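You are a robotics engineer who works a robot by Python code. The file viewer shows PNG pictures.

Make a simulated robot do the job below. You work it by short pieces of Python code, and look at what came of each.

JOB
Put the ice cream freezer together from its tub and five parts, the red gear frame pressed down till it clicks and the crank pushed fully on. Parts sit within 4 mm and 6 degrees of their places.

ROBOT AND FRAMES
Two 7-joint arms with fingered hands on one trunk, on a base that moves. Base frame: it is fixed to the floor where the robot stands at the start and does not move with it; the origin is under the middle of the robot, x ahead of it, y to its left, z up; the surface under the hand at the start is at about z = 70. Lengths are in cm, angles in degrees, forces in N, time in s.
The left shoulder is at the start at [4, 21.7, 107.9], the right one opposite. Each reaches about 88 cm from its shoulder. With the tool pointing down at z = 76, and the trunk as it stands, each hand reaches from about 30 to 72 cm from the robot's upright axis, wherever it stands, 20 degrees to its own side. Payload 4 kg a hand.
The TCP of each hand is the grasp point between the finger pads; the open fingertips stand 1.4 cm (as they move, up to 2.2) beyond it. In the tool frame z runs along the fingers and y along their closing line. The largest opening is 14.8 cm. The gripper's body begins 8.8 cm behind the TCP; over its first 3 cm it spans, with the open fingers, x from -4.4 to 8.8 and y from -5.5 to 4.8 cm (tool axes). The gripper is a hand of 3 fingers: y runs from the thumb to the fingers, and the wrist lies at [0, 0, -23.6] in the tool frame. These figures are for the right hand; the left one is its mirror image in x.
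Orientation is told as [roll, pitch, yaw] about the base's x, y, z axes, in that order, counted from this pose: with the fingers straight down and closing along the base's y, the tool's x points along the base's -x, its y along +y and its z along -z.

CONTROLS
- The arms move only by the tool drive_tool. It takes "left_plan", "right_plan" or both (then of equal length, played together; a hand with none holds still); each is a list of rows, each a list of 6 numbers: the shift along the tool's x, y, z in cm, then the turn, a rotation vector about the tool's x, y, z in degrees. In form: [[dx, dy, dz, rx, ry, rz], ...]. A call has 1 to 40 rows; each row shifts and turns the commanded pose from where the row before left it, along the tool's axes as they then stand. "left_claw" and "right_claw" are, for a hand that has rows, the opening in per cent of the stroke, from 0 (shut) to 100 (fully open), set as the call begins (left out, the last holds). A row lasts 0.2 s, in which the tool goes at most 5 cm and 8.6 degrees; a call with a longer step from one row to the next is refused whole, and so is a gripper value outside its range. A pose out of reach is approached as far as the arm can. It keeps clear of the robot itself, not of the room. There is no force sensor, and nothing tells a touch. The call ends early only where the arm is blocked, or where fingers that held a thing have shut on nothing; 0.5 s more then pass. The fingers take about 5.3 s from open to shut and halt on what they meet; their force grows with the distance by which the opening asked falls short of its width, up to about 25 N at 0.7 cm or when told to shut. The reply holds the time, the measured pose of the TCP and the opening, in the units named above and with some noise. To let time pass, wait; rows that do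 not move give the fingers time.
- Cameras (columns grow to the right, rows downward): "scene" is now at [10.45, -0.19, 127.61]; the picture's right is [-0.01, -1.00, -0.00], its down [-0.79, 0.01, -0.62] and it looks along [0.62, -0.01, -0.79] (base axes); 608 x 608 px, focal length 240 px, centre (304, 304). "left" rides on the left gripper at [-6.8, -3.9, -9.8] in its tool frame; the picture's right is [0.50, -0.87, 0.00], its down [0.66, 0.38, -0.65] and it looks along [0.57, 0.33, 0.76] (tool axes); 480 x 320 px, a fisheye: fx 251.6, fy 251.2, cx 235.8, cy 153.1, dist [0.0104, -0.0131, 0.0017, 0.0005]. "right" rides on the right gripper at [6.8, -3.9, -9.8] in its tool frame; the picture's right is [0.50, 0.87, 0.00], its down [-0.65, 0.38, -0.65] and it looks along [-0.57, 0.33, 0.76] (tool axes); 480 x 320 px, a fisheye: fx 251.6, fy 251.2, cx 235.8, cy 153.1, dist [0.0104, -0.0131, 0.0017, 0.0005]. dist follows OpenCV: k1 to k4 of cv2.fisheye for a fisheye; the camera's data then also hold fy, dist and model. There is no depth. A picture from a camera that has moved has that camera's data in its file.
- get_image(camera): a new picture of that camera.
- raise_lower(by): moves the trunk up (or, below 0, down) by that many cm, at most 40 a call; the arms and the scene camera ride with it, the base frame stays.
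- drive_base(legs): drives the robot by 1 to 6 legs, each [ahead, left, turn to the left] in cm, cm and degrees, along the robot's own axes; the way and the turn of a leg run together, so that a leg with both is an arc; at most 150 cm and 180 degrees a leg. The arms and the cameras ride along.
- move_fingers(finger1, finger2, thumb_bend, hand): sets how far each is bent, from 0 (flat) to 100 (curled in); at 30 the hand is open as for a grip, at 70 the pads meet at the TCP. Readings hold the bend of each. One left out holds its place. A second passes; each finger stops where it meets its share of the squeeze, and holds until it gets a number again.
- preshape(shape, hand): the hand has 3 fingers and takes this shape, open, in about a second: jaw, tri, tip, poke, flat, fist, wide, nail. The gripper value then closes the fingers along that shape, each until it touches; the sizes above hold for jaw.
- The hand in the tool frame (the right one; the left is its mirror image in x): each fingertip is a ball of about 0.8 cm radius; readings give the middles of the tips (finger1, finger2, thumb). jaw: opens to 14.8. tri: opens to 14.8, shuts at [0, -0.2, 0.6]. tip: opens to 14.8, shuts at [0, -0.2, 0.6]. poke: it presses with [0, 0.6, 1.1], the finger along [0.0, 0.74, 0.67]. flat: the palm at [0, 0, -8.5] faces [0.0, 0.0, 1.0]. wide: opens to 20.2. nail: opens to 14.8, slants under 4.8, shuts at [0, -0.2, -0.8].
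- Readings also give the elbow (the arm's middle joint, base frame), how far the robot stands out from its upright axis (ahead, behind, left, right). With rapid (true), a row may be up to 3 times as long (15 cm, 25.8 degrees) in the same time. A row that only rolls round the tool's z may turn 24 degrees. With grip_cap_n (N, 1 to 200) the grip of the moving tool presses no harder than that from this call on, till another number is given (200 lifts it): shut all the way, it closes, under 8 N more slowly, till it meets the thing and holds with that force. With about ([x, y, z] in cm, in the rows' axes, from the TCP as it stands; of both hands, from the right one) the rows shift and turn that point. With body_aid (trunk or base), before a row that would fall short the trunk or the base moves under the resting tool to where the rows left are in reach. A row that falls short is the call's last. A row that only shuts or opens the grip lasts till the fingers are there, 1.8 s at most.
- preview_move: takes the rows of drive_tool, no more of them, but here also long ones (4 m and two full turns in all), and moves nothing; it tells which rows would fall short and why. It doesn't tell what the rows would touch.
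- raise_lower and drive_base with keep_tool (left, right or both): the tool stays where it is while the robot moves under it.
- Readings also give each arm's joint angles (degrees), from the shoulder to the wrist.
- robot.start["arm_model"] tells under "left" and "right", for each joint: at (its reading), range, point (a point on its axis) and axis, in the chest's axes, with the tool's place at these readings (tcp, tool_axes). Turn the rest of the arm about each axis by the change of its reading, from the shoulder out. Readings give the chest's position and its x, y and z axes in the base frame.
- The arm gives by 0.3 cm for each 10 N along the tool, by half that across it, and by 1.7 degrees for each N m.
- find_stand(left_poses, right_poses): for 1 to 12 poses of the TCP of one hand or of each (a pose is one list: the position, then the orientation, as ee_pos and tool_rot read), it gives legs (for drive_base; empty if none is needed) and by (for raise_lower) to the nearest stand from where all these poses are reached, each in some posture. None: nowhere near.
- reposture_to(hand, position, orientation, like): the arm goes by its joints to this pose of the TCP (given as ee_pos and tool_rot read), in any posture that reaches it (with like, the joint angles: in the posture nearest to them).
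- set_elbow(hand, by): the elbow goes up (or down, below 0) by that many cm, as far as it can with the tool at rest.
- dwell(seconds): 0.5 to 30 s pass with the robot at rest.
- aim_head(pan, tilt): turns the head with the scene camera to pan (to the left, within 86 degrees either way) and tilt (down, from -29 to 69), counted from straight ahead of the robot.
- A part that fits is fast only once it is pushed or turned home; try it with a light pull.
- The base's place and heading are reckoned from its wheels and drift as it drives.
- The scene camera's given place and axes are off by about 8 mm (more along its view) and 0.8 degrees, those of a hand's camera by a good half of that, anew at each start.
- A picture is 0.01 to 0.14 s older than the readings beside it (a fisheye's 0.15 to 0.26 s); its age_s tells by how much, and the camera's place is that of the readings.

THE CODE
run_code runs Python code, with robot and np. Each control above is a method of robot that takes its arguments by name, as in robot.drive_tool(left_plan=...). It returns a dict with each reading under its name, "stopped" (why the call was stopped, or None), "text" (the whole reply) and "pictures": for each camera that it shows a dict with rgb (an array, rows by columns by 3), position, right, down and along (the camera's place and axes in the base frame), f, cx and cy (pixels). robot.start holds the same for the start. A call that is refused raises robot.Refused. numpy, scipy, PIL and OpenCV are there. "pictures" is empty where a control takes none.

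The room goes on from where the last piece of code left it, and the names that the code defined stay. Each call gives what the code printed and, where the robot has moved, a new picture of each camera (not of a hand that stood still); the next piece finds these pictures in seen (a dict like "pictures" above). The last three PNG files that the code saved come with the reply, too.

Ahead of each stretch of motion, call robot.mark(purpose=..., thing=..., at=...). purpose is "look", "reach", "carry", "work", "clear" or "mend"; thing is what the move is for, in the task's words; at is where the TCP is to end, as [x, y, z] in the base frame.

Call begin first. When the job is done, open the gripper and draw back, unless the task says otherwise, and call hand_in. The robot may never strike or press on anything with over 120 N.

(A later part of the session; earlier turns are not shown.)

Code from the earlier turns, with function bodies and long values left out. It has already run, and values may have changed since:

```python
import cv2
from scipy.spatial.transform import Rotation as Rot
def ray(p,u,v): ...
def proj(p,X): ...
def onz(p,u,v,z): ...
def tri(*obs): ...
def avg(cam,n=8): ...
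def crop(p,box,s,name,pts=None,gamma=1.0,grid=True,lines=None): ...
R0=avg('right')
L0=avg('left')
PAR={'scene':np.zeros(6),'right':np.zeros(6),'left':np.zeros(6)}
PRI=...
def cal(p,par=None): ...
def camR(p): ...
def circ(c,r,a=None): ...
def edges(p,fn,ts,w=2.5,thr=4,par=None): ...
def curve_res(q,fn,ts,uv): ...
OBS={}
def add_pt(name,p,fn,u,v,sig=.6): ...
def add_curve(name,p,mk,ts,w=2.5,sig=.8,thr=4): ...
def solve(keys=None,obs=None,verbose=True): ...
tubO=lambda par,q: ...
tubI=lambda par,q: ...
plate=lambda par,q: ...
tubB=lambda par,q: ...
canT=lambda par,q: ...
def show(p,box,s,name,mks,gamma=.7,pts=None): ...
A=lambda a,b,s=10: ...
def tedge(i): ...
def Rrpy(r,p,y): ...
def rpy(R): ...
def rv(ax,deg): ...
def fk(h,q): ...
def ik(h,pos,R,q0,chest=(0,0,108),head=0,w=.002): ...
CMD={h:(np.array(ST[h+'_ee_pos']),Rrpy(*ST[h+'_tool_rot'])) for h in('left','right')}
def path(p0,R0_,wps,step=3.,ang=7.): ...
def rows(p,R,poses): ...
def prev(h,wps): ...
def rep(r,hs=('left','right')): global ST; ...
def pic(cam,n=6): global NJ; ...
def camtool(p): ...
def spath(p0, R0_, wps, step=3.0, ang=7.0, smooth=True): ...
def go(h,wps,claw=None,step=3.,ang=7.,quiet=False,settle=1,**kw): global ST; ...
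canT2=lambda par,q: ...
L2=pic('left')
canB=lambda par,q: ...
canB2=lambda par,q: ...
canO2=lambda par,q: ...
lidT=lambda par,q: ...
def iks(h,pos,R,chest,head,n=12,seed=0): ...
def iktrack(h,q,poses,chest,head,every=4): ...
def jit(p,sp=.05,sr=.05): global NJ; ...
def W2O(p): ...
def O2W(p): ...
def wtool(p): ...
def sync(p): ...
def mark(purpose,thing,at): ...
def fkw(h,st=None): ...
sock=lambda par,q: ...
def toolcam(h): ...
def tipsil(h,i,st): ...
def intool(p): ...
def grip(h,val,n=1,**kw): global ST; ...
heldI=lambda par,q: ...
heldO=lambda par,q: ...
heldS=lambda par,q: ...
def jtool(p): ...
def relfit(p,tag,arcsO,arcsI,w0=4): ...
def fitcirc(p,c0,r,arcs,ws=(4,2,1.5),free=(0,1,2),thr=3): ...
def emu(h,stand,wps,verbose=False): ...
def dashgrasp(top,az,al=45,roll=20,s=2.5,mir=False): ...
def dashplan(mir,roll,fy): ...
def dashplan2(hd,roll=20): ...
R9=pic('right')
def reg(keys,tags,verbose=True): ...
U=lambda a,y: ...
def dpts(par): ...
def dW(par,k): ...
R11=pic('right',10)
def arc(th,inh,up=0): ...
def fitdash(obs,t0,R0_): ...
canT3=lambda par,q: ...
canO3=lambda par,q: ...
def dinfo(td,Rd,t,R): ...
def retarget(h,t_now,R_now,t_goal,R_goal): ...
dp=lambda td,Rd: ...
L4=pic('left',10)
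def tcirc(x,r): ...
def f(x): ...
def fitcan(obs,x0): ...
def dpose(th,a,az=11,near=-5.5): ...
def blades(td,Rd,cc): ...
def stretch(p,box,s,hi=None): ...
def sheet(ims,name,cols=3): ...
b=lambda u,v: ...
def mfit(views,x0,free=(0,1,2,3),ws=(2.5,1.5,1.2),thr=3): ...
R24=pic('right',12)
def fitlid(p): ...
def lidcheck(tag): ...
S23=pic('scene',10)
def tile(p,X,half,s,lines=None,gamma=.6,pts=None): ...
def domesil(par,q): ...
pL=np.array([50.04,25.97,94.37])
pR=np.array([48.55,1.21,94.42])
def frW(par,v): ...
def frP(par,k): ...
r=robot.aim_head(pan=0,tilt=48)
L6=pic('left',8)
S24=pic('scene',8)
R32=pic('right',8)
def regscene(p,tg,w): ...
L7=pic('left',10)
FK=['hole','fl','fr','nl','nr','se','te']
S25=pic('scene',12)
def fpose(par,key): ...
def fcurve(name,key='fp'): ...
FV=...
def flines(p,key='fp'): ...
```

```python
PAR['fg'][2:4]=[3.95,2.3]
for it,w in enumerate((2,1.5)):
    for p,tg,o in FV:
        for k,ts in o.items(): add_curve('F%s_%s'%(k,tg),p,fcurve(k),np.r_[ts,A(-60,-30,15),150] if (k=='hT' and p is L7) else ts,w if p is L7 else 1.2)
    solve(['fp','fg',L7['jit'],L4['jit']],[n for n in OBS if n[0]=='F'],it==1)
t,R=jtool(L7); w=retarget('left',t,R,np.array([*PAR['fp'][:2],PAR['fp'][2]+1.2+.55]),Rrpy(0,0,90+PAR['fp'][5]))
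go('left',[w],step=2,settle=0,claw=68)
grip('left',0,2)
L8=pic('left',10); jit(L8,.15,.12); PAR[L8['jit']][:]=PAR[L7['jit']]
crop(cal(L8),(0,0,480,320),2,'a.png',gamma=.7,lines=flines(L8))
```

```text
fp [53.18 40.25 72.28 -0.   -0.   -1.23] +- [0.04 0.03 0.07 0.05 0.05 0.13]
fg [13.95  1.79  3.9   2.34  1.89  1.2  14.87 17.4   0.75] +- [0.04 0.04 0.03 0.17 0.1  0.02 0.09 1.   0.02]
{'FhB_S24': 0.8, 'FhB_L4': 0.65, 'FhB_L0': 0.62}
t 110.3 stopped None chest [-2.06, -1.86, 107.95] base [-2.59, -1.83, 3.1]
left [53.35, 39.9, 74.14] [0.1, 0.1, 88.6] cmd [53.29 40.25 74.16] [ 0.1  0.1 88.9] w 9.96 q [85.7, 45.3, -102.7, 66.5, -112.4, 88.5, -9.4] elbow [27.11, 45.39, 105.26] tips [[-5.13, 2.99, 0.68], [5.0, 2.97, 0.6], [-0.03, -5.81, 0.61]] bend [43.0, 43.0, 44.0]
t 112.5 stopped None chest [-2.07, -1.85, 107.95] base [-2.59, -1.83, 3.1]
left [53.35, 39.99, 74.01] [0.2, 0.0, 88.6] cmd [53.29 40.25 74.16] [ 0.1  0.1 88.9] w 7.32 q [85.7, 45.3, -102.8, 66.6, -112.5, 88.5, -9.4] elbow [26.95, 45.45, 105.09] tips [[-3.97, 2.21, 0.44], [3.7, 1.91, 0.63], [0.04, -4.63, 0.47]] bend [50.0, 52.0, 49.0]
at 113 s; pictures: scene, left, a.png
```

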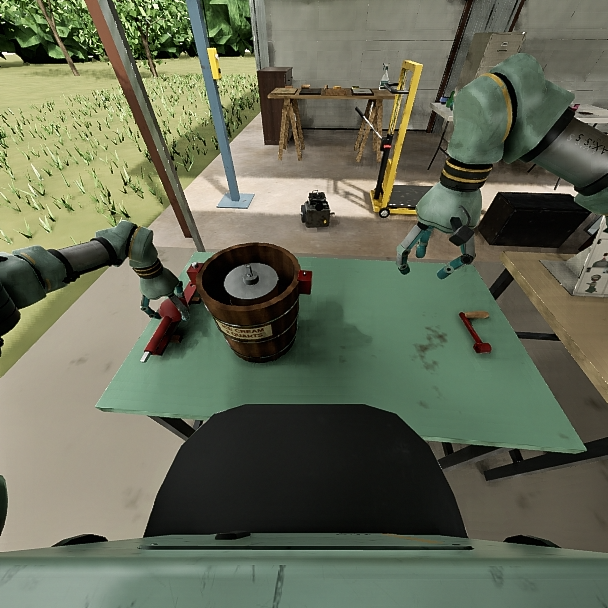

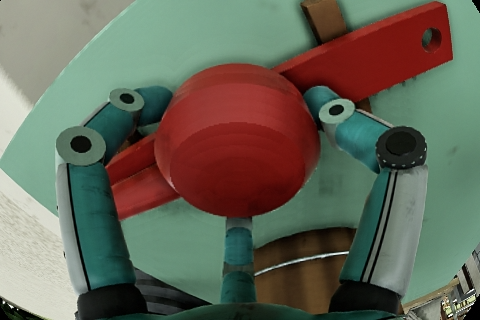

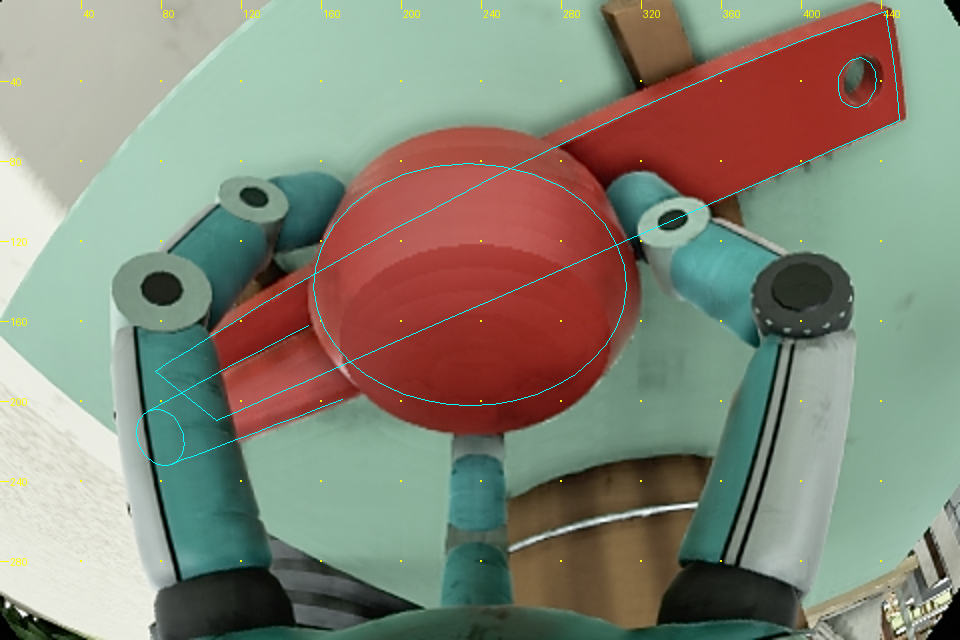

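```python
mark('carry','red gear frame',[49.3,13.6,96.2])
c=CMD['left'][0]
go('left',[(c+[0,0,4],None,2),([53,39.5,100.5],Rrpy(0,0,110))],step=3.5)
L9=pic('left',10); jit(L9,.15,.12); S26=pic('scene',10); jit(S26)
def fitframe(p,tg,init=None,ws=(5,3,1.5)):
    pt=intool(p); key='fin'
    if init is not None: PAR[key]=np.array(init,float)
    o=dict(hole=A(0,330,30),eR=A(8.5,13.4,.6),eL=A(5,13,.8),eF=A(-1.4,1.4,.4),tR=A(-8.5,-5.5,.5),hB=A(35,110,10))
    for w in ws:
        for k,ts in o.items(): add_curve('G%s_%s'%(k,tg),pt,fcurve(k,key),ts,min(w,2) if k=='eL' else w)
        solve([key],[n for n in OBS if n[0]=='G' and n.endswith('_'+tg)],w==ws[-1])
    return pt,fpose(PAR,key)
t,R=jtool(L8); tf,Rf=fpose(PAR,'fp'); ti=R.T@(tf-t); print(ti,R.T@Rf)
L8t,F8=fitframe(L8,'L8',[*ti,180,0,90]); x8=PAR['fin'].copy()
crop(cal(L8t),(0,0,480,240),2,'a.png',gamma=.7,lines=flines(L8t,'fin'))
L9t,F9=fitframe(L9,'L9')
crop(cal(L9t),(0,0,480,240),2,'b.png',gamma=.7,lines=flines(L9t,'fin'))
crop(S26,(60,170,220,300),6,'c.png',gamma=.6)
```

```text
t 116.0 stopped None chest [-2.09, -1.78, 107.96] base [-2.59, -1.83, 3.1]
left [53.07, 39.41, 100.51] [0.0, -0.2, 110.0] cmd [ 53.   39.5 100.5] [  0.   0. 110.] w 7.32 q [115.7, 42.4, -108.6, 63.2, -114.4, 120.8, -5.7] elbow [25.5, 44.06, 119.62] tips [[-4.02, 2.17, 0.62], [3.54, 2.0, 0.58], [0.04, -4.63, 0.47]] bend [50.0, 52.0, 49.0]
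[-0.04943445  0.08895145  1.79656646] [[-0.00169916 -0.9999975  -0.00145563]
 [-0.99999537  0.00169548  0.00252799]
 [-0.00252552  0.00145991 -0.99999575]]
fin [   0.      0.01    1.76  132.99 -123.41    5.21] +- [ 0.04  0.03  0.05 42.39 46.25 39.73]
{}
fin [  -0.04    0.01    1.72  133.27 -123.5     5.12] +- [ 0.04  0.03  0.05 35.23 38.57 33.05]
{}
at 116 s; pictures: scene, left, a.png, b.png, c.png
```

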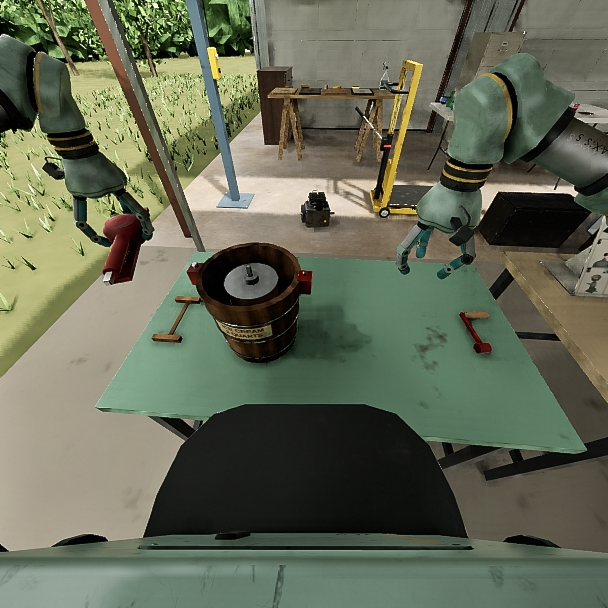

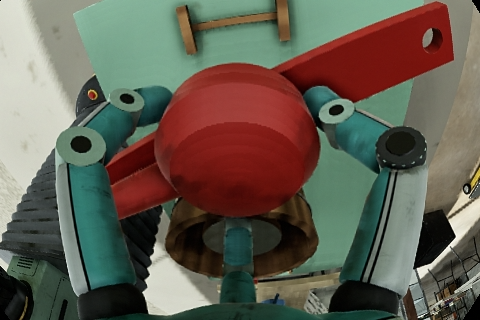

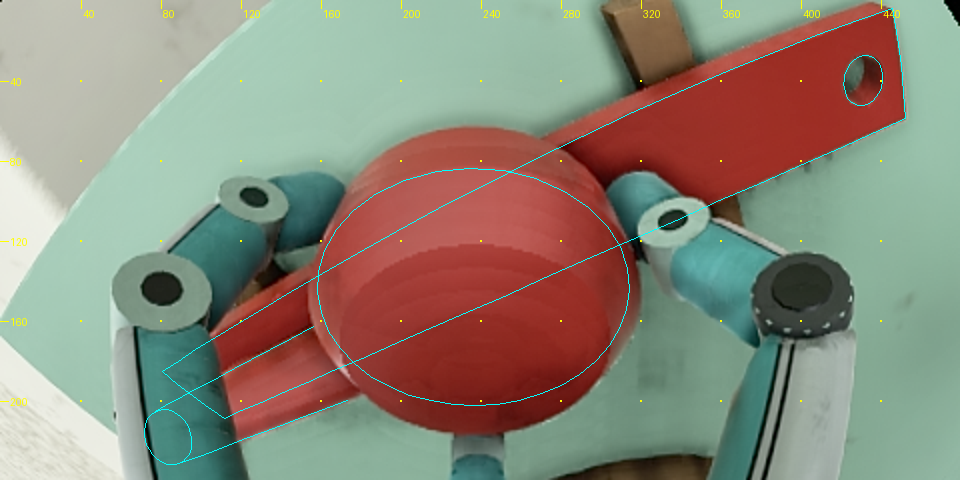

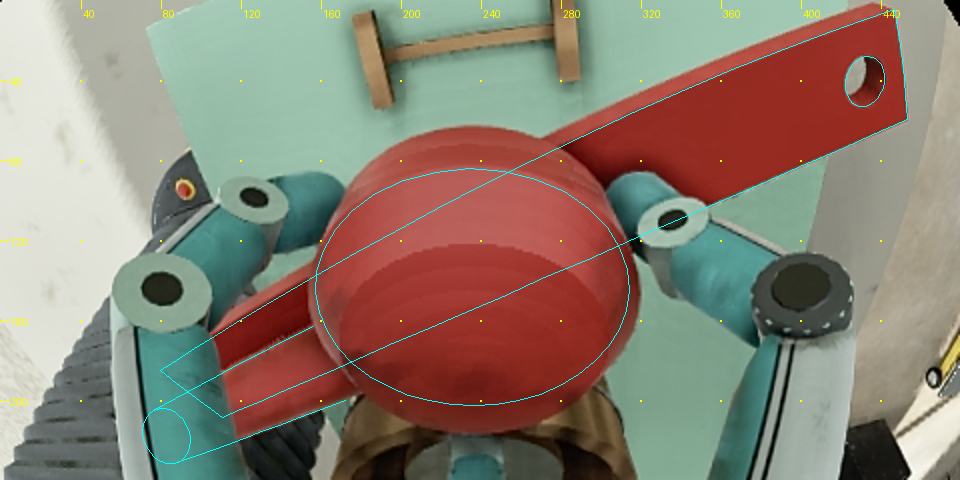

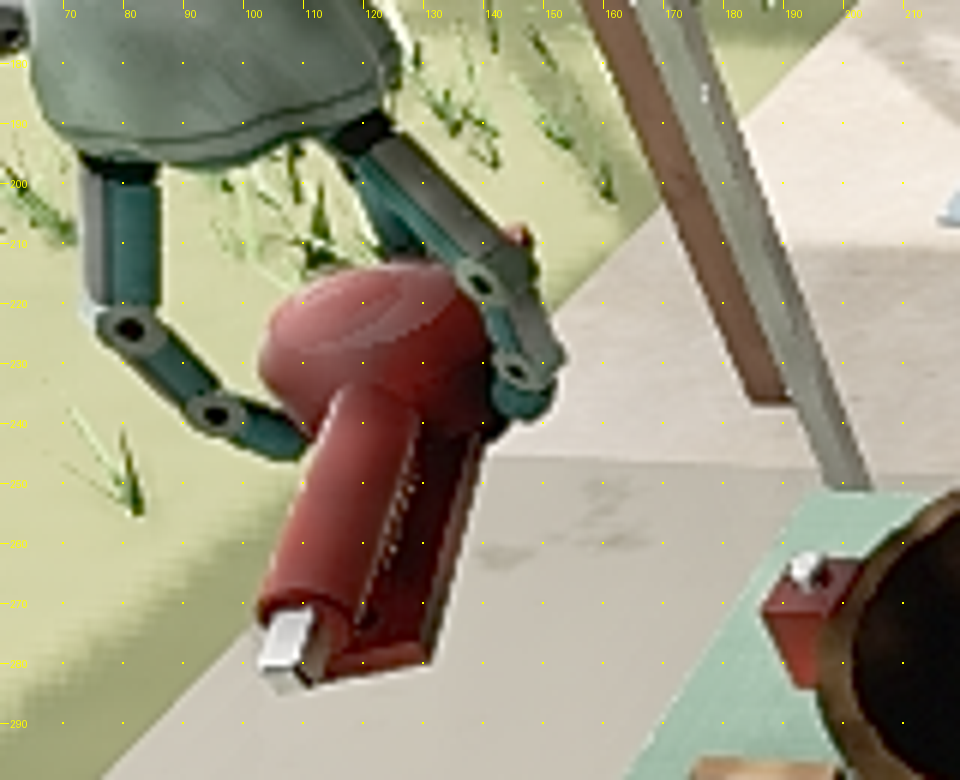

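```python
RB=np.array([[0,-1.,0],[-1,0,0],[0,0,-1]])
def fpose(par,key):
    x=par[key]; R=cv2.Rodrigues(np.radians([x[3],x[4],0.]))[0]@cv2.Rodrigues(np.radians([0,0,x[5]]))[0]
    return x[:3],(RB@R if key=='fin' else R)
L8t,F8=fitframe(L8,'L8',[0,0,1.76,0,0,0]); L9t,F9=fitframe(L9,'L9')
FAZ=np.degrees(np.arctan2(*(pL-pR)[[1,0]])); FC=(pL+pR)[:2]/2; print(FAZ,FC)
t,R=jtool(L9); w=retarget('left',t+R@F9[0],R@F9[1],np.array([*FC,96.2]),rv([0,0,1],FAZ)); print(w[0],rpy(w[1]))
go('left',[(w[0]+[0,0,2.6],w[1]),(w[0],w[1],1.0)],step=3)
L10=pic('left',10); jit(L10,.15,.12); S27=pic('scene',10); jit(S27)
L10t,F10=fitframe(L10,'L10')
def setw(p,F):
    t,R=jtool(p); tf,Rf=t+R@F[0],R@F[1]; az=np.degrees(np.arctan2(Rf[1,0],Rf[0,0])); PAR['fw']=np.r_[tf,np.degrees(Rot.from_matrix(Rf@rv([0,0,1],-az)).as_rotvec())[:2],az]
    print('frame',PAR['fw'].round(2),'holes',(tf+Rf@[12.4,0,0]).round(2),(tf+Rf@[-12.4,0,0]).round(2)); return tf,Rf
setw(L10,F10)
show(L10,(0,0,480,320),2,'a.png',[tubO,tubI],pts=[pL,pR])
crop(cal(S27),(170,215,345,315),6,'c.png',gamma=.6,lines=flines(S27,'fw'),pts=[pL,pR])
```

```text
fin [-0.01  0.01  1.76  1.12 -1.04  0.9 ] +- [0.04 0.03 0.05 0.65 0.22 0.18]
{}
fin [-0.04  0.01  1.72  1.15 -1.24  0.76] +- [0.04 0.03 0.05 0.65 0.22 0.18]
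{}
86.55622446594683 [49.295 13.59 ]
[49.32306179 13.59074047 98.08028172] [  1.16605629   1.18187608 175.67879103]
t 119.4 stopped None chest [-2.13, -1.88, 107.95] base [-2.59, -1.83, 3.1]
left [49.26, 13.49, 98.13] [1.3, 0.9, 175.6] cmd [49.32 13.59 98.08] [  1.2   1.2 175.7] w 7.32 q [104.0, 27.5, -86.3, 89.0, -120.0, 122.2, 103.1] elbow [31.94, 35.93, 116.13] tips [[-4.02, 2.17, 0.62], [3.54, 2.0, 0.58], [0.04, -4.63, 0.47]] bend [50.0, 52.0, 49.0]
fin [-0.05  0.04  1.74  1.15 -1.41  0.57] +- [0.04 0.03 0.05 0.64 0.22 0.18]
{'Ghole_L10': 0.63}
frame [49.17 13.49 96.35  0.27  0.11 86.2 ] holes [49.99 25.86 96.4 ] [48.34  1.11 96.29]
at 119 s; pictures: scene, left, a.png, c.png
```

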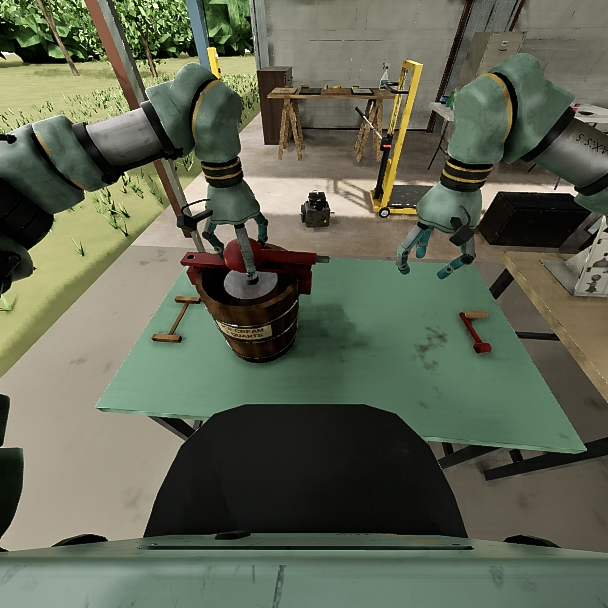

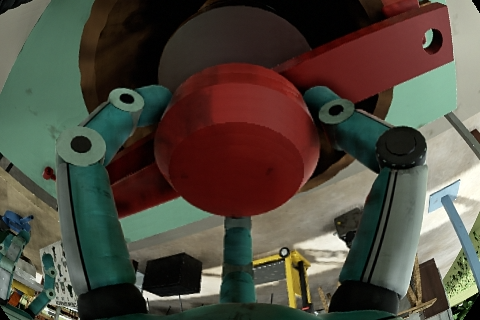

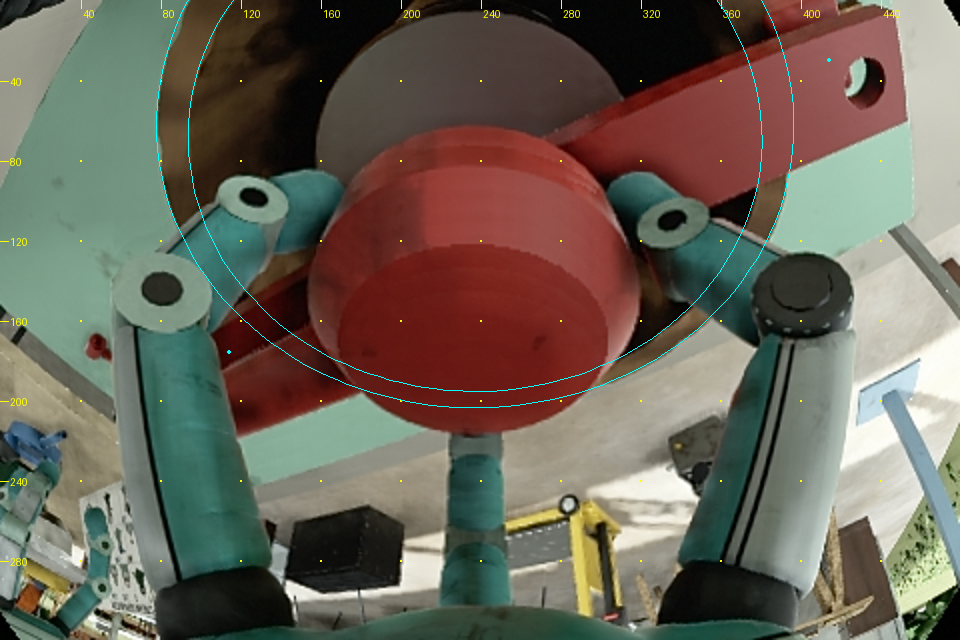

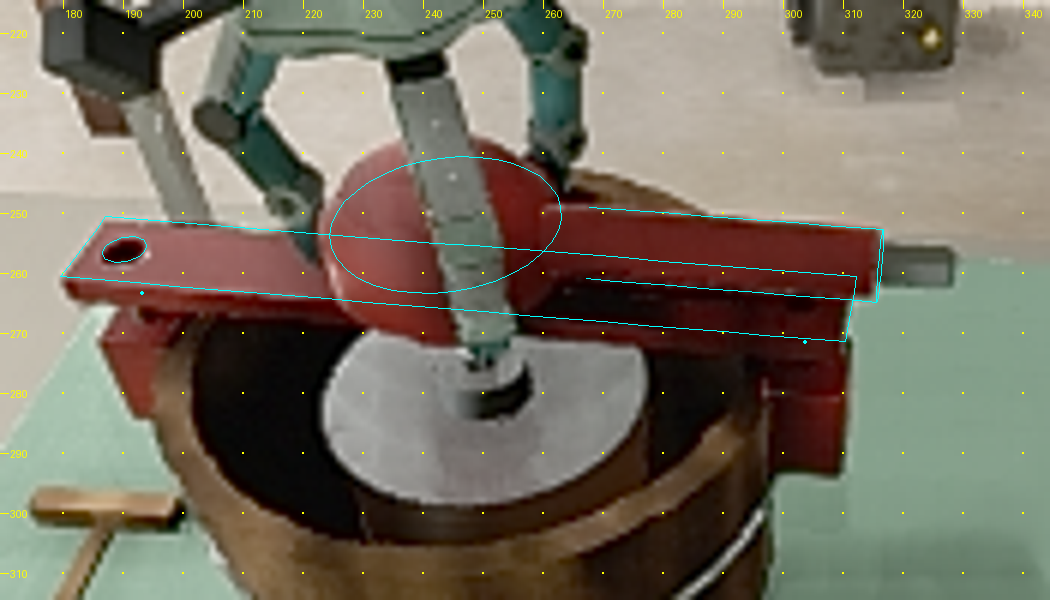

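```python
lidN=lambda par,q:(lambda a:circ([49.35,13.47,90.85],6.1,a))
def regleft(p,tg,ws=(3,2,1.5)):
    for w in ws:
        add_curve('tubO_'+tg,p,tubO,np.r_[A(195,240,5),A(-70,-55,5),A(10,22,4),A(55,68,4)],w); add_curve('lid_'+tg,p,lidN,A(120,230,10),w,thr=2)
        solve([p['jit']],['tubO_'+tg,'lid_'+tg],False)
    print('jit',PAR[p['jit']].round(2))
regleft(L10,'L10')
def regscene2(p,tg):
    for w in(2,1.5):
        add_curve('tubI_'+tg,p,tubI,A(130,230),w); add_curve('tubB_'+tg,p,tubB,A(150,240),w); add_curve('lid_'+tg,p,lidN,A(100,260,10),w)
        add_curve('tn_'+tg,p,tedge(0),np.r_[A(28,46,4),A(-50,-38,4)],w+1);add_curve('tf_'+tg,p,tedge(1),np.r_[A(-24,-10,5)],w+1);add_curve('tl_'+tg,p,tedge(2),A(28,70,7),w+1)
        solve([p['jit']],[k+'_'+tg for k in('tubI','tubB','lid','tn','tf','tl') if k+'_'+tg in OBS],False)
    print('jit',PAR[p['jit']].round(2))
regscene2(S27,'S27')
# frame was level on its stand in L8: planar fit there, then carry the measured change over
t8,R8_=jtool(L8); lv=np.degrees(Rot.from_matrix(RB.T@R8_.T@fpose(PAR,'fp')[1]).as_rotvec()); 
PAR['fin']=np.r_[ti,lv]; PRI['fin']=(np.r_[ti,lv],np.array([.3,.3,.15,.15,.15,1.5]))
solve(['fin'],[n for n in OBS if n[0]=='G' and n.endswith('_L8') and 'hB' not in n]); F8b=fpose(PAR,'fin'); del PRI['fin']
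BI=(F8[1].T@(F8b[0]-F8[0]),F8[1].T@F8b[1]); unb=lambda F:(F[0]+F[1]@BI[0],F[1]@BI[1])
tf,Rf=setw(L10,unb(F10)); fwA=PAR['fw'].copy()
for w in(1.5,1.2):
    for k,ts in dict(hole=A(0,315,45),eR=A(7.5,13,1),eF=A(-1.4,1.4,.7),tR=A(-14,-9,1),tE=A(60,170,25)).items(): add_curve('H%s_S27'%k,S27,fcurve(k,'fw'),ts,w)
    for k,ts in dict(hole=A(0,330,30),eR=A(8.5,13.4,.6),eL=A(5,13,.8),eF=A(-1.4,1.4,.4),tR=A(-8.5,-5.5,.5)).items(): add_curve('H%s_L10'%k,L10,fcurve(k,'fw'),ts,w+.5)
    PRI['fw']=(fwA,np.array([1,1,1,3,.3,3.])); solve(['fw'],[n for n in OBS if n[0]=='H'])
t_,R_=fpose(PAR,'fw'); print((t_+R_@[12.4,0,0]).round(2),(t_+R_@[-12.4,0,0]).round(2),pL,pR)
show(L10,(60,0,460,220),3,'a.png',[tubO,tubI,lidN],pts=[pL,pR])
crop(cal(S27),(170,235,335,300),7,'c.png',gamma=.5,lines=flines(S27,'fw'),pts=[pL,pR])
```

```text
jit [-0.1   0.05 -0.01  0.01  0.01 -0.  ]
jit [ 0.   -0.   -0.    0.    0.   -0.01]
fin [-0.01 -0.14  1.74 -0.08 -0.18  0.38] +- [0.05 0.05 0.06 0.15 0.14 0.15]
{}
frame [49.07 13.69 96.34 -0.67 -1.01 85.67] holes [50.01 26.05 96.21] [48.13  1.32 96.47]
fw [49.02 13.62 96.41 -0.6  -0.94 85.64] +- [0.06 0.05 0.07 0.24 0.28 0.26]
{'Hhole_L10': 0.68}
fw [49.03 13.6  96.39 -0.45 -0.91 85.76] +- [0.06 0.05 0.07 0.23 0.28 0.26]
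{'Hhole_L10': 0.64}
[49.94 25.97 96.31] [48.11  1.23 96.48] [50.04 25.97 94.37] [48.55  1.21 94.42]
at 119 s; pictures: a.png, c.png
```

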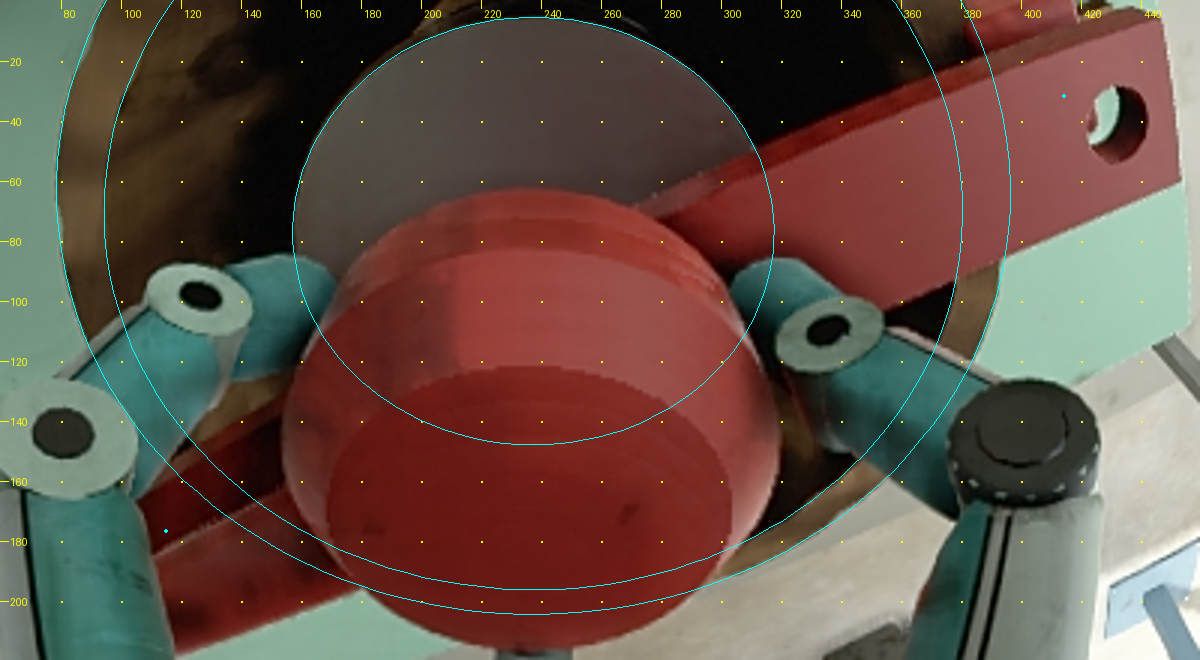

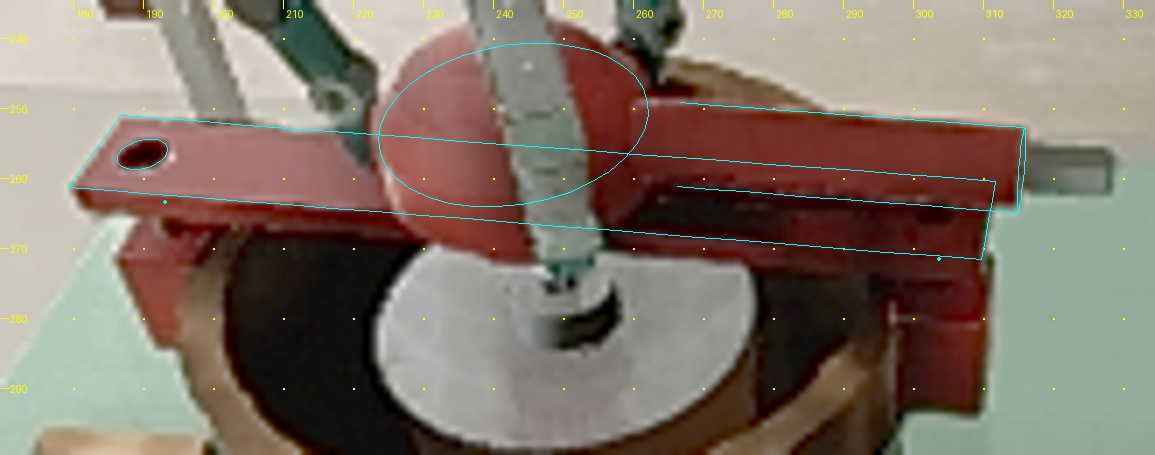

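```python
PAR['fw']=(PAR['fw']+fwA)/2; tf,Rf=fpose(PAR,'fw')
w=retarget('left',tf,Rf,np.array([*FC,95.7]),rv([0,0,1],FAZ))
go('left',[(w[0],w[1],.4),(w[0]-[0,0,1.3],None,.35)])
def framecheck(n,scene=True):
    p=pic('left',10); jit(p,.15,.12); s=pic('scene',10); jit(s); tl,ts_='L%d'%n,'SF%d'%n
    pt,F=fitframe(p,tl); regleft(p,tl); regscene2(s,ts_); setw(p,unb(F))
    show(p,(60,0,460,220),3,'a.png',[tubO,tubI,lidN],pts=[pL,pR])
    crop(cal(s),(170,235,335,300),7,'c.png',gamma=.5,lines=flines(s,'fw'),pts=[pL,pR]); crop(s,(170,235,335,300),7,'b.png',gamma=.5)
    return p,s
L11,S28=framecheck(11)
```

```text
t 121.3 stopped None chest [-2.16, -1.88, 107.96] base [-2.59, -1.83, 3.1]
left [49.49, 13.23, 96.39] [0.7, 0.2, 176.3] cmd [49.6  13.52 96.11] [  0.7   0.2 176.5] w 7.32 q [102.3, 27.0, -86.9, 88.7, -120.7, 121.3, 104.3] elbow [32.62, 35.76, 115.0] tips [[-3.91, 2.16, 0.53], [3.54, 2.0, 0.58], [0.04, -4.63, 0.47]] bend [50.0, 52.0, 49.0]
fin [-0.03  0.08  1.73  1.61 -1.49  0.93] +- [0.04 0.03 0.05 0.63 0.22 0.18]
{'Ghole_L11': 0.6}
jit [-0.09  0.05 -0.02  0.03  0.   -0.  ]
jit [ 0.   -0.01 -0.01 -0.01  0.   -0.  ]
frame [49.34 13.54 94.61 -0.08  0.2  86.86] holes [50.02 25.92 94.59] [48.66  1.16 94.63]
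at 121 s; pictures: scene, left, a.png, c.png, b.png
```

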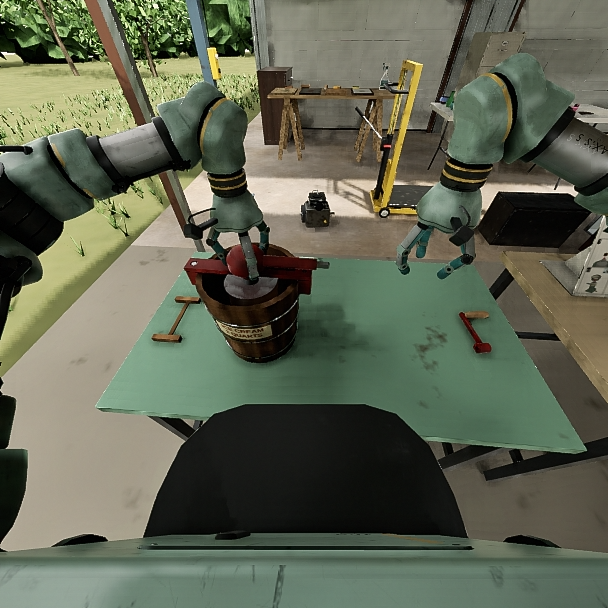

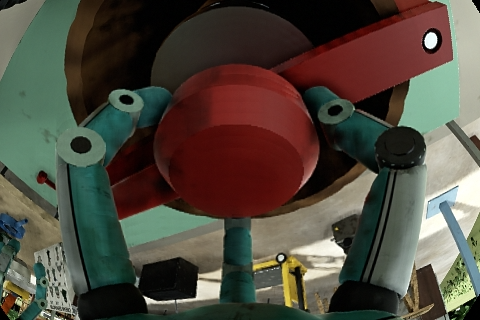

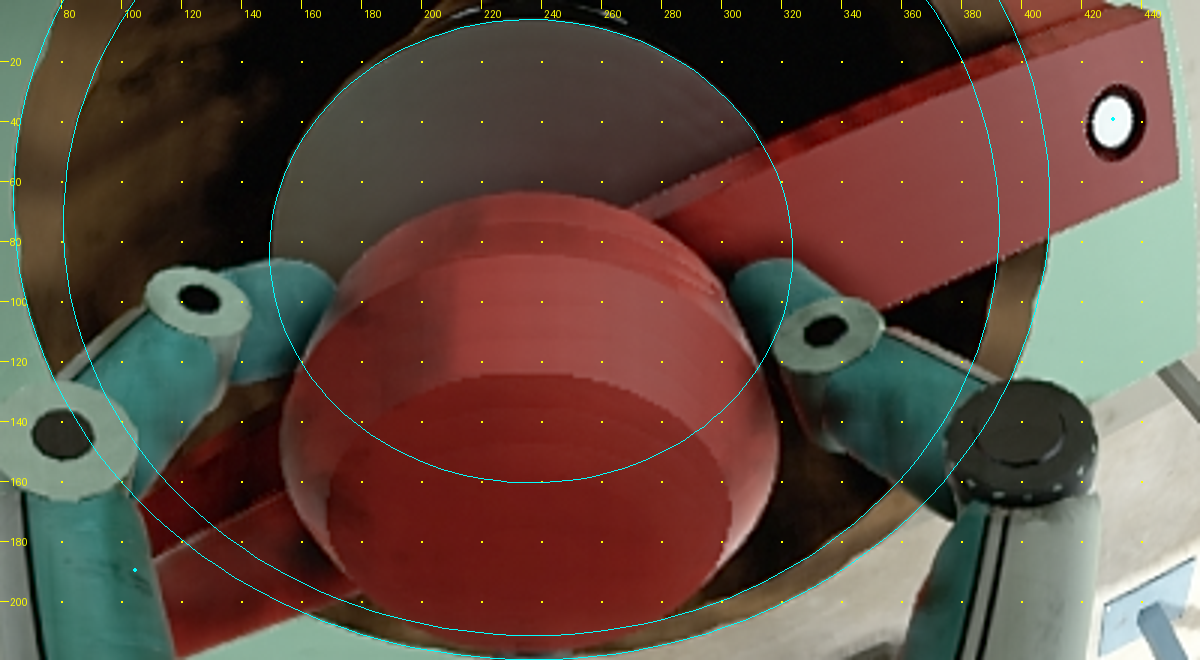

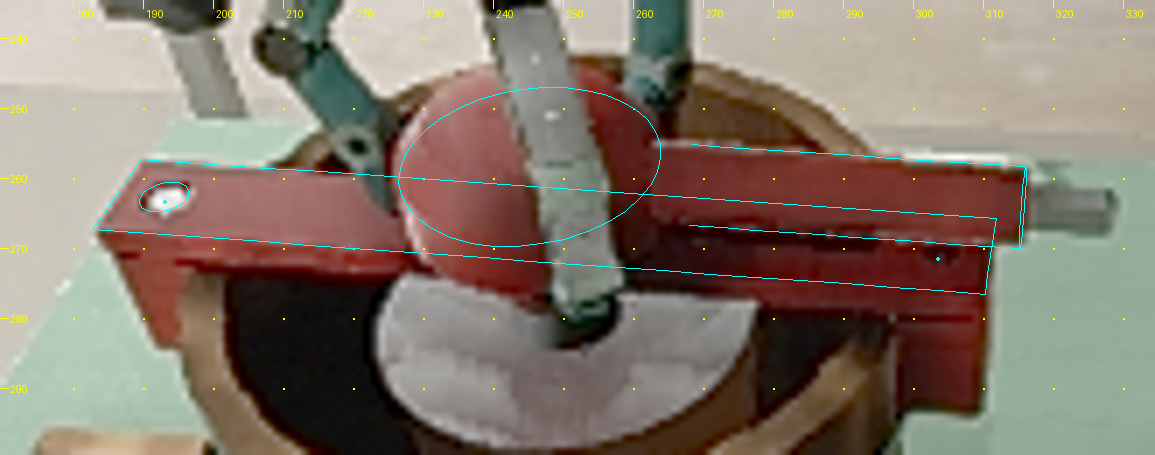

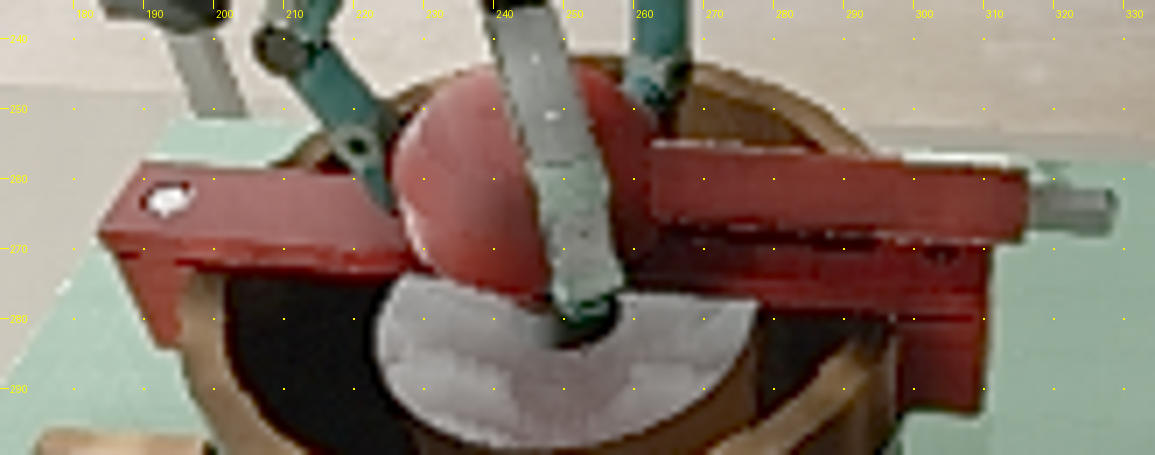

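```python
c=CMD['left'][0].copy(); mark('work','red gear frame',c-[0,0,1.2])
go('left',[(c-[0,0,1.2],None)],step=.3)
L12,S29=framecheck(12)
```

```text
t 122.9 stopped None chest [-2.15, -1.94, 107.94] base [-2.59, -1.83, 3.1]
left [49.47, 13.18, 96.19] [0.6, 0.3, 176.4] cmd [49.6  13.52 94.91] [  0.7   0.2 176.5] w 7.38 q [102.0, 26.8, -87.1, 88.4, -121.0, 121.0, 104.4] elbow [32.62, 35.8, 115.22] tips [[-3.9, 2.17, 0.55], [3.61, 1.87, 0.5], [-0.08, -4.76, 0.55]] bend [50.0, 52.0, 48.0]
fin [-0.05  0.06  1.62  1.47 -1.13  0.8 ] +- [0.04 0.03 0.05 0.63 0.22 0.17]
{}
jit [-0.06  0.09 -0.02  0.02 -0.01  0.  ]
jit [-0.   -0.   -0.    0.01  0.   -0.02]
frame [49.34 13.55 94.5  -0.16 -0.06 86.85] holes [50.02 25.93 94.47] [48.66  1.17 94.54]
at 123 s; pictures: scene, a.png, c.png, b.png
```

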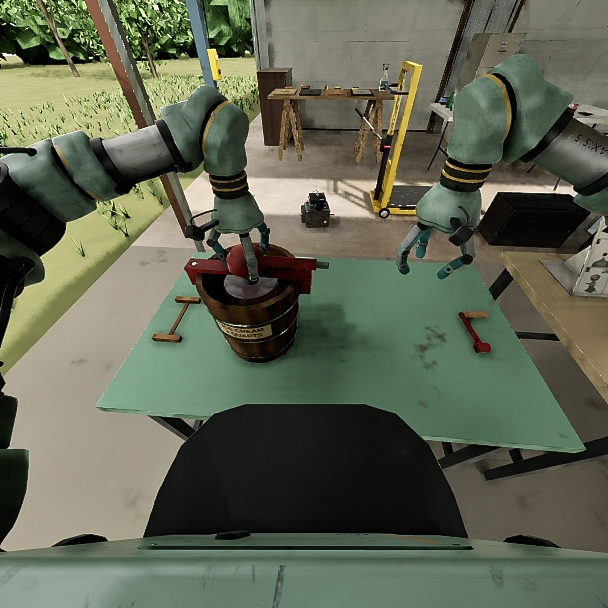

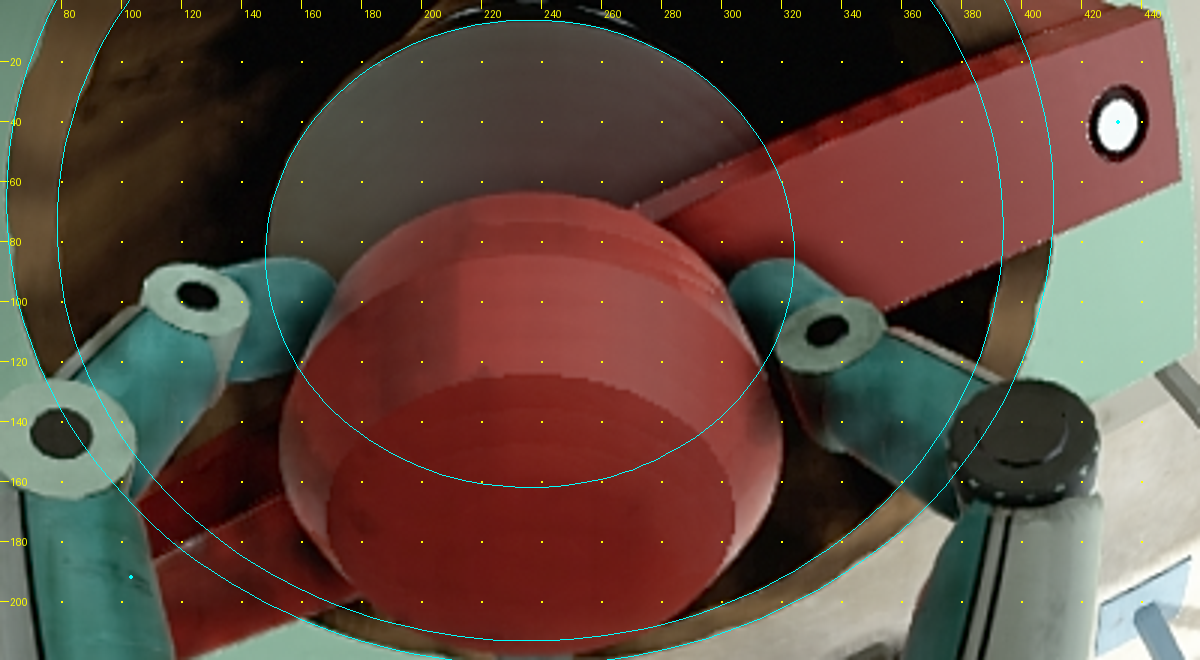

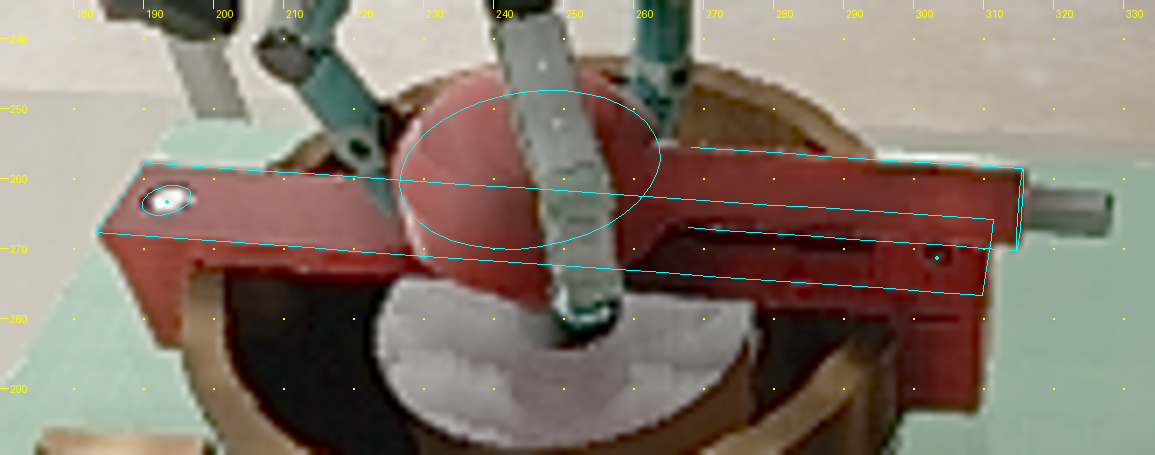

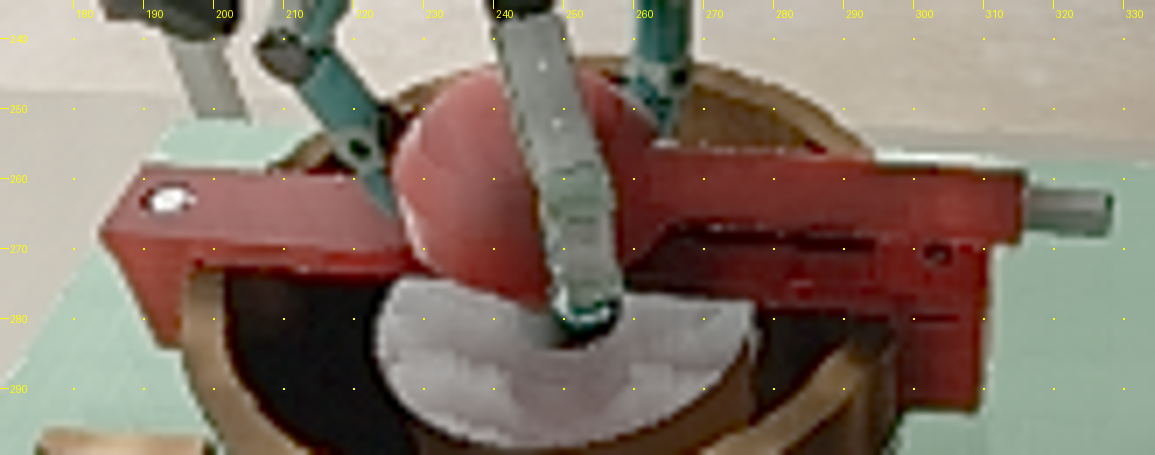

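```python
c=CMD['left'][0].copy(); tgt=np.array([c[0],c[1],96.8]); mark('work','red gear frame',tgt)
go('left',[(tgt,None)],step=.6,settle=2)
L13,S30=framecheck(13)
```

```text
t 124.6 stopped None chest [-2.08, -1.92, 107.9] base [-2.58, -1.83, 3.1]
left [49.5, 13.12, 96.32] [0.9, -0.1, 176.3] cmd [49.6  13.52 96.8 ] [  0.7   0.2 176.5] w 7.38 q [102.3, 27.0, -87.0, 88.7, -120.5, 121.3, 104.3] elbow [32.79, 35.69, 115.39] tips [[-3.9, 2.17, 0.55], [3.7, 1.95, 0.63], [-0.07, -4.59, 0.54]] bend [50.0, 52.0, 48.0]
fin [-0.04 -0.02  1.73  1.17 -1.39  0.94] +- [0.04 0.03 0.05 0.65 0.22 0.17]
{}
jit [-0.08 -0.   -0.03  0.02  0.03 -0.  ]
jit [-0.   -0.   -0.    0.    0.01 -0.01]
frame [49.32 13.58 94.51 -0.33 -0.07 86.91] holes [49.99 25.96 94.44] [48.65  1.19 94.58]
at 125 s; pictures: scene, a.png, c.png, b.png
```

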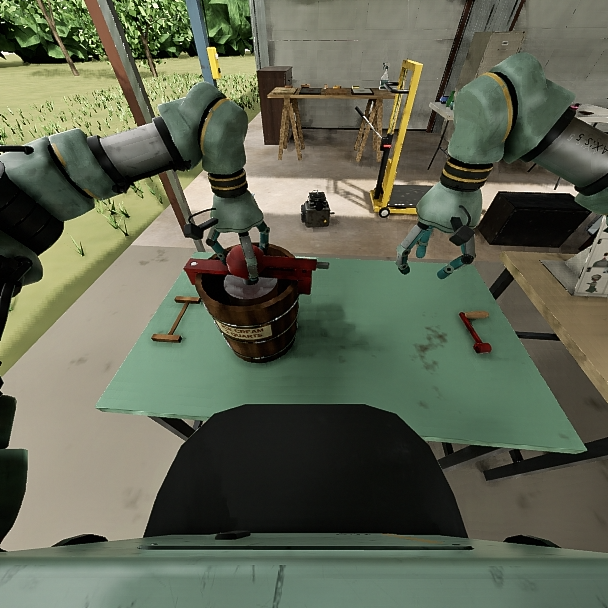

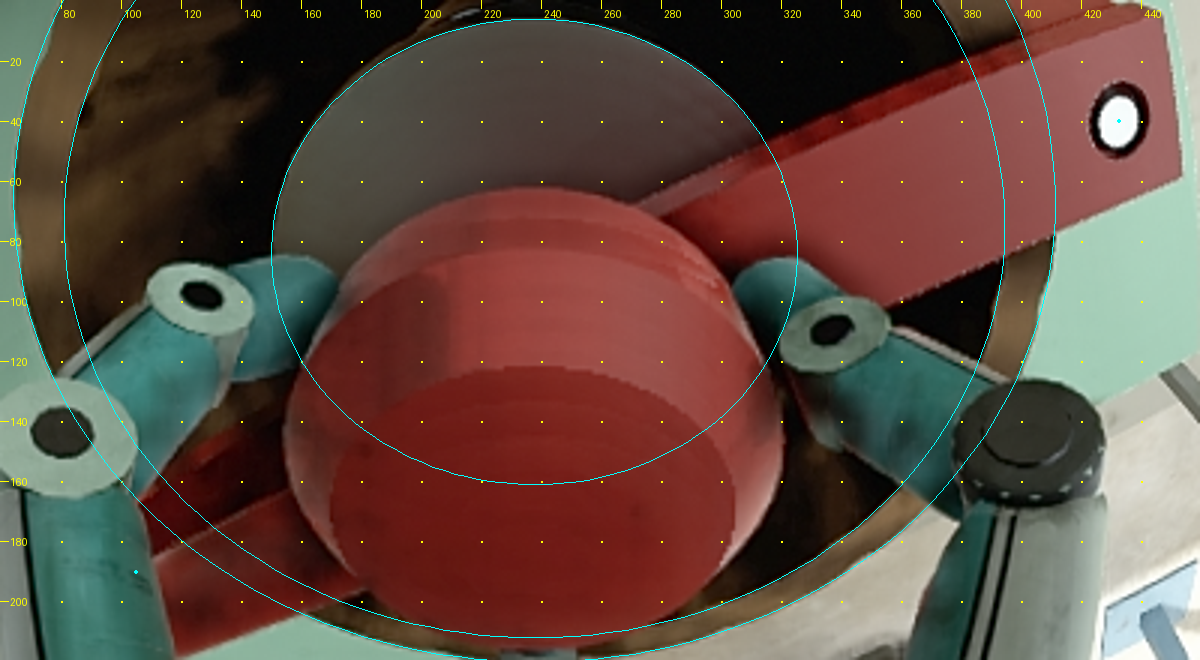

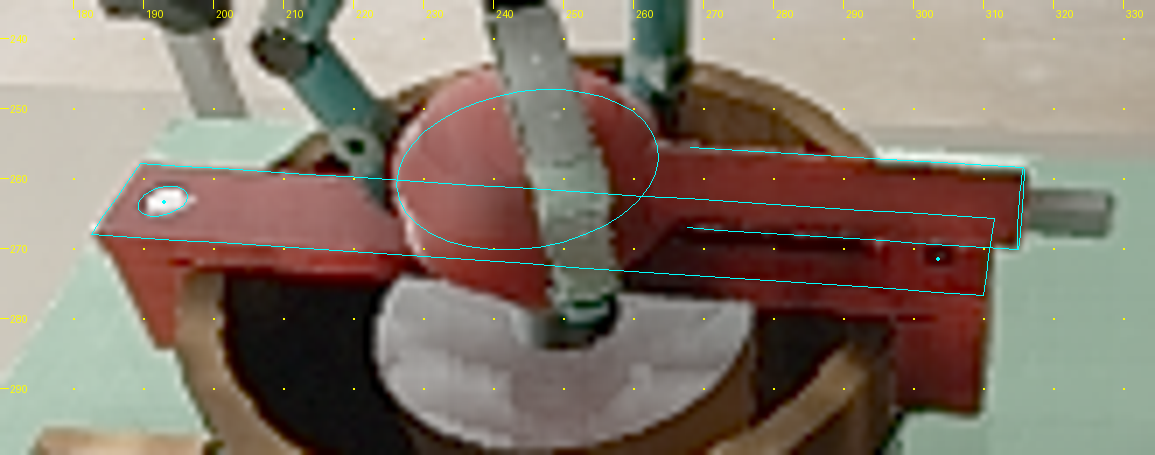

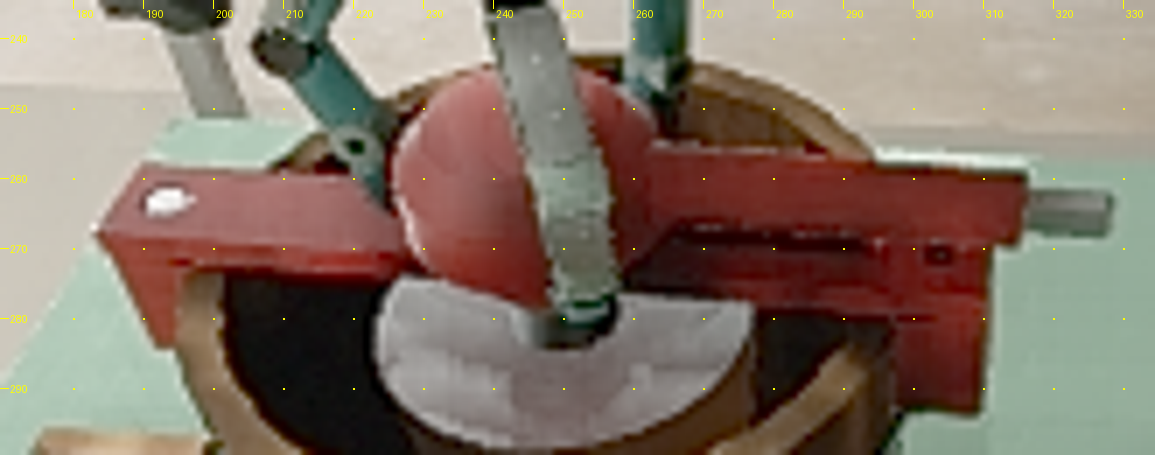

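```python
go('left',[([49.58,13.3,96.1],None)],step=.6,settle=0)
S31=pic('scene',12); jit(S31)
hubc=np.array([47,-48,71.3])
sheet([tile(R9,[53,-49,71],42,6),tile(S31,[53,-49,71],28,9),tile(R0,[53,-49,71],36,7),tile(R11,hubc+[3,0,0],28,9)],'a.png',2)
sheet([stretch(S26,(96,260,136,292),12,255),stretch(S31,(300,250,340,282),12,180),stretch(R24,(395,65,435,97),12,255),stretch(L7,(85,148,125,180),12,255)],'b.png',2)
```

```text
t 125.3 stopped None chest [-2.17, -1.93, 107.89] base [-2.59, -1.82, 3.1]
left [49.51, 13.08, 96.27] [0.7, 0.2, 176.3] cmd [49.58 13.3  96.1 ] [  0.7   0.2 176.5] w 7.39 q [102.1, 26.9, -86.9, 88.7, -120.7, 121.1, 104.5] elbow [32.79, 35.69, 115.39] tips [[-3.98, 2.04, 0.48], [3.63, 1.91, 0.54], [0.07, -4.69, 0.47]] bend [50.0, 52.0, 48.0]
at 125 s; pictures: scene, a.png, b.png
```

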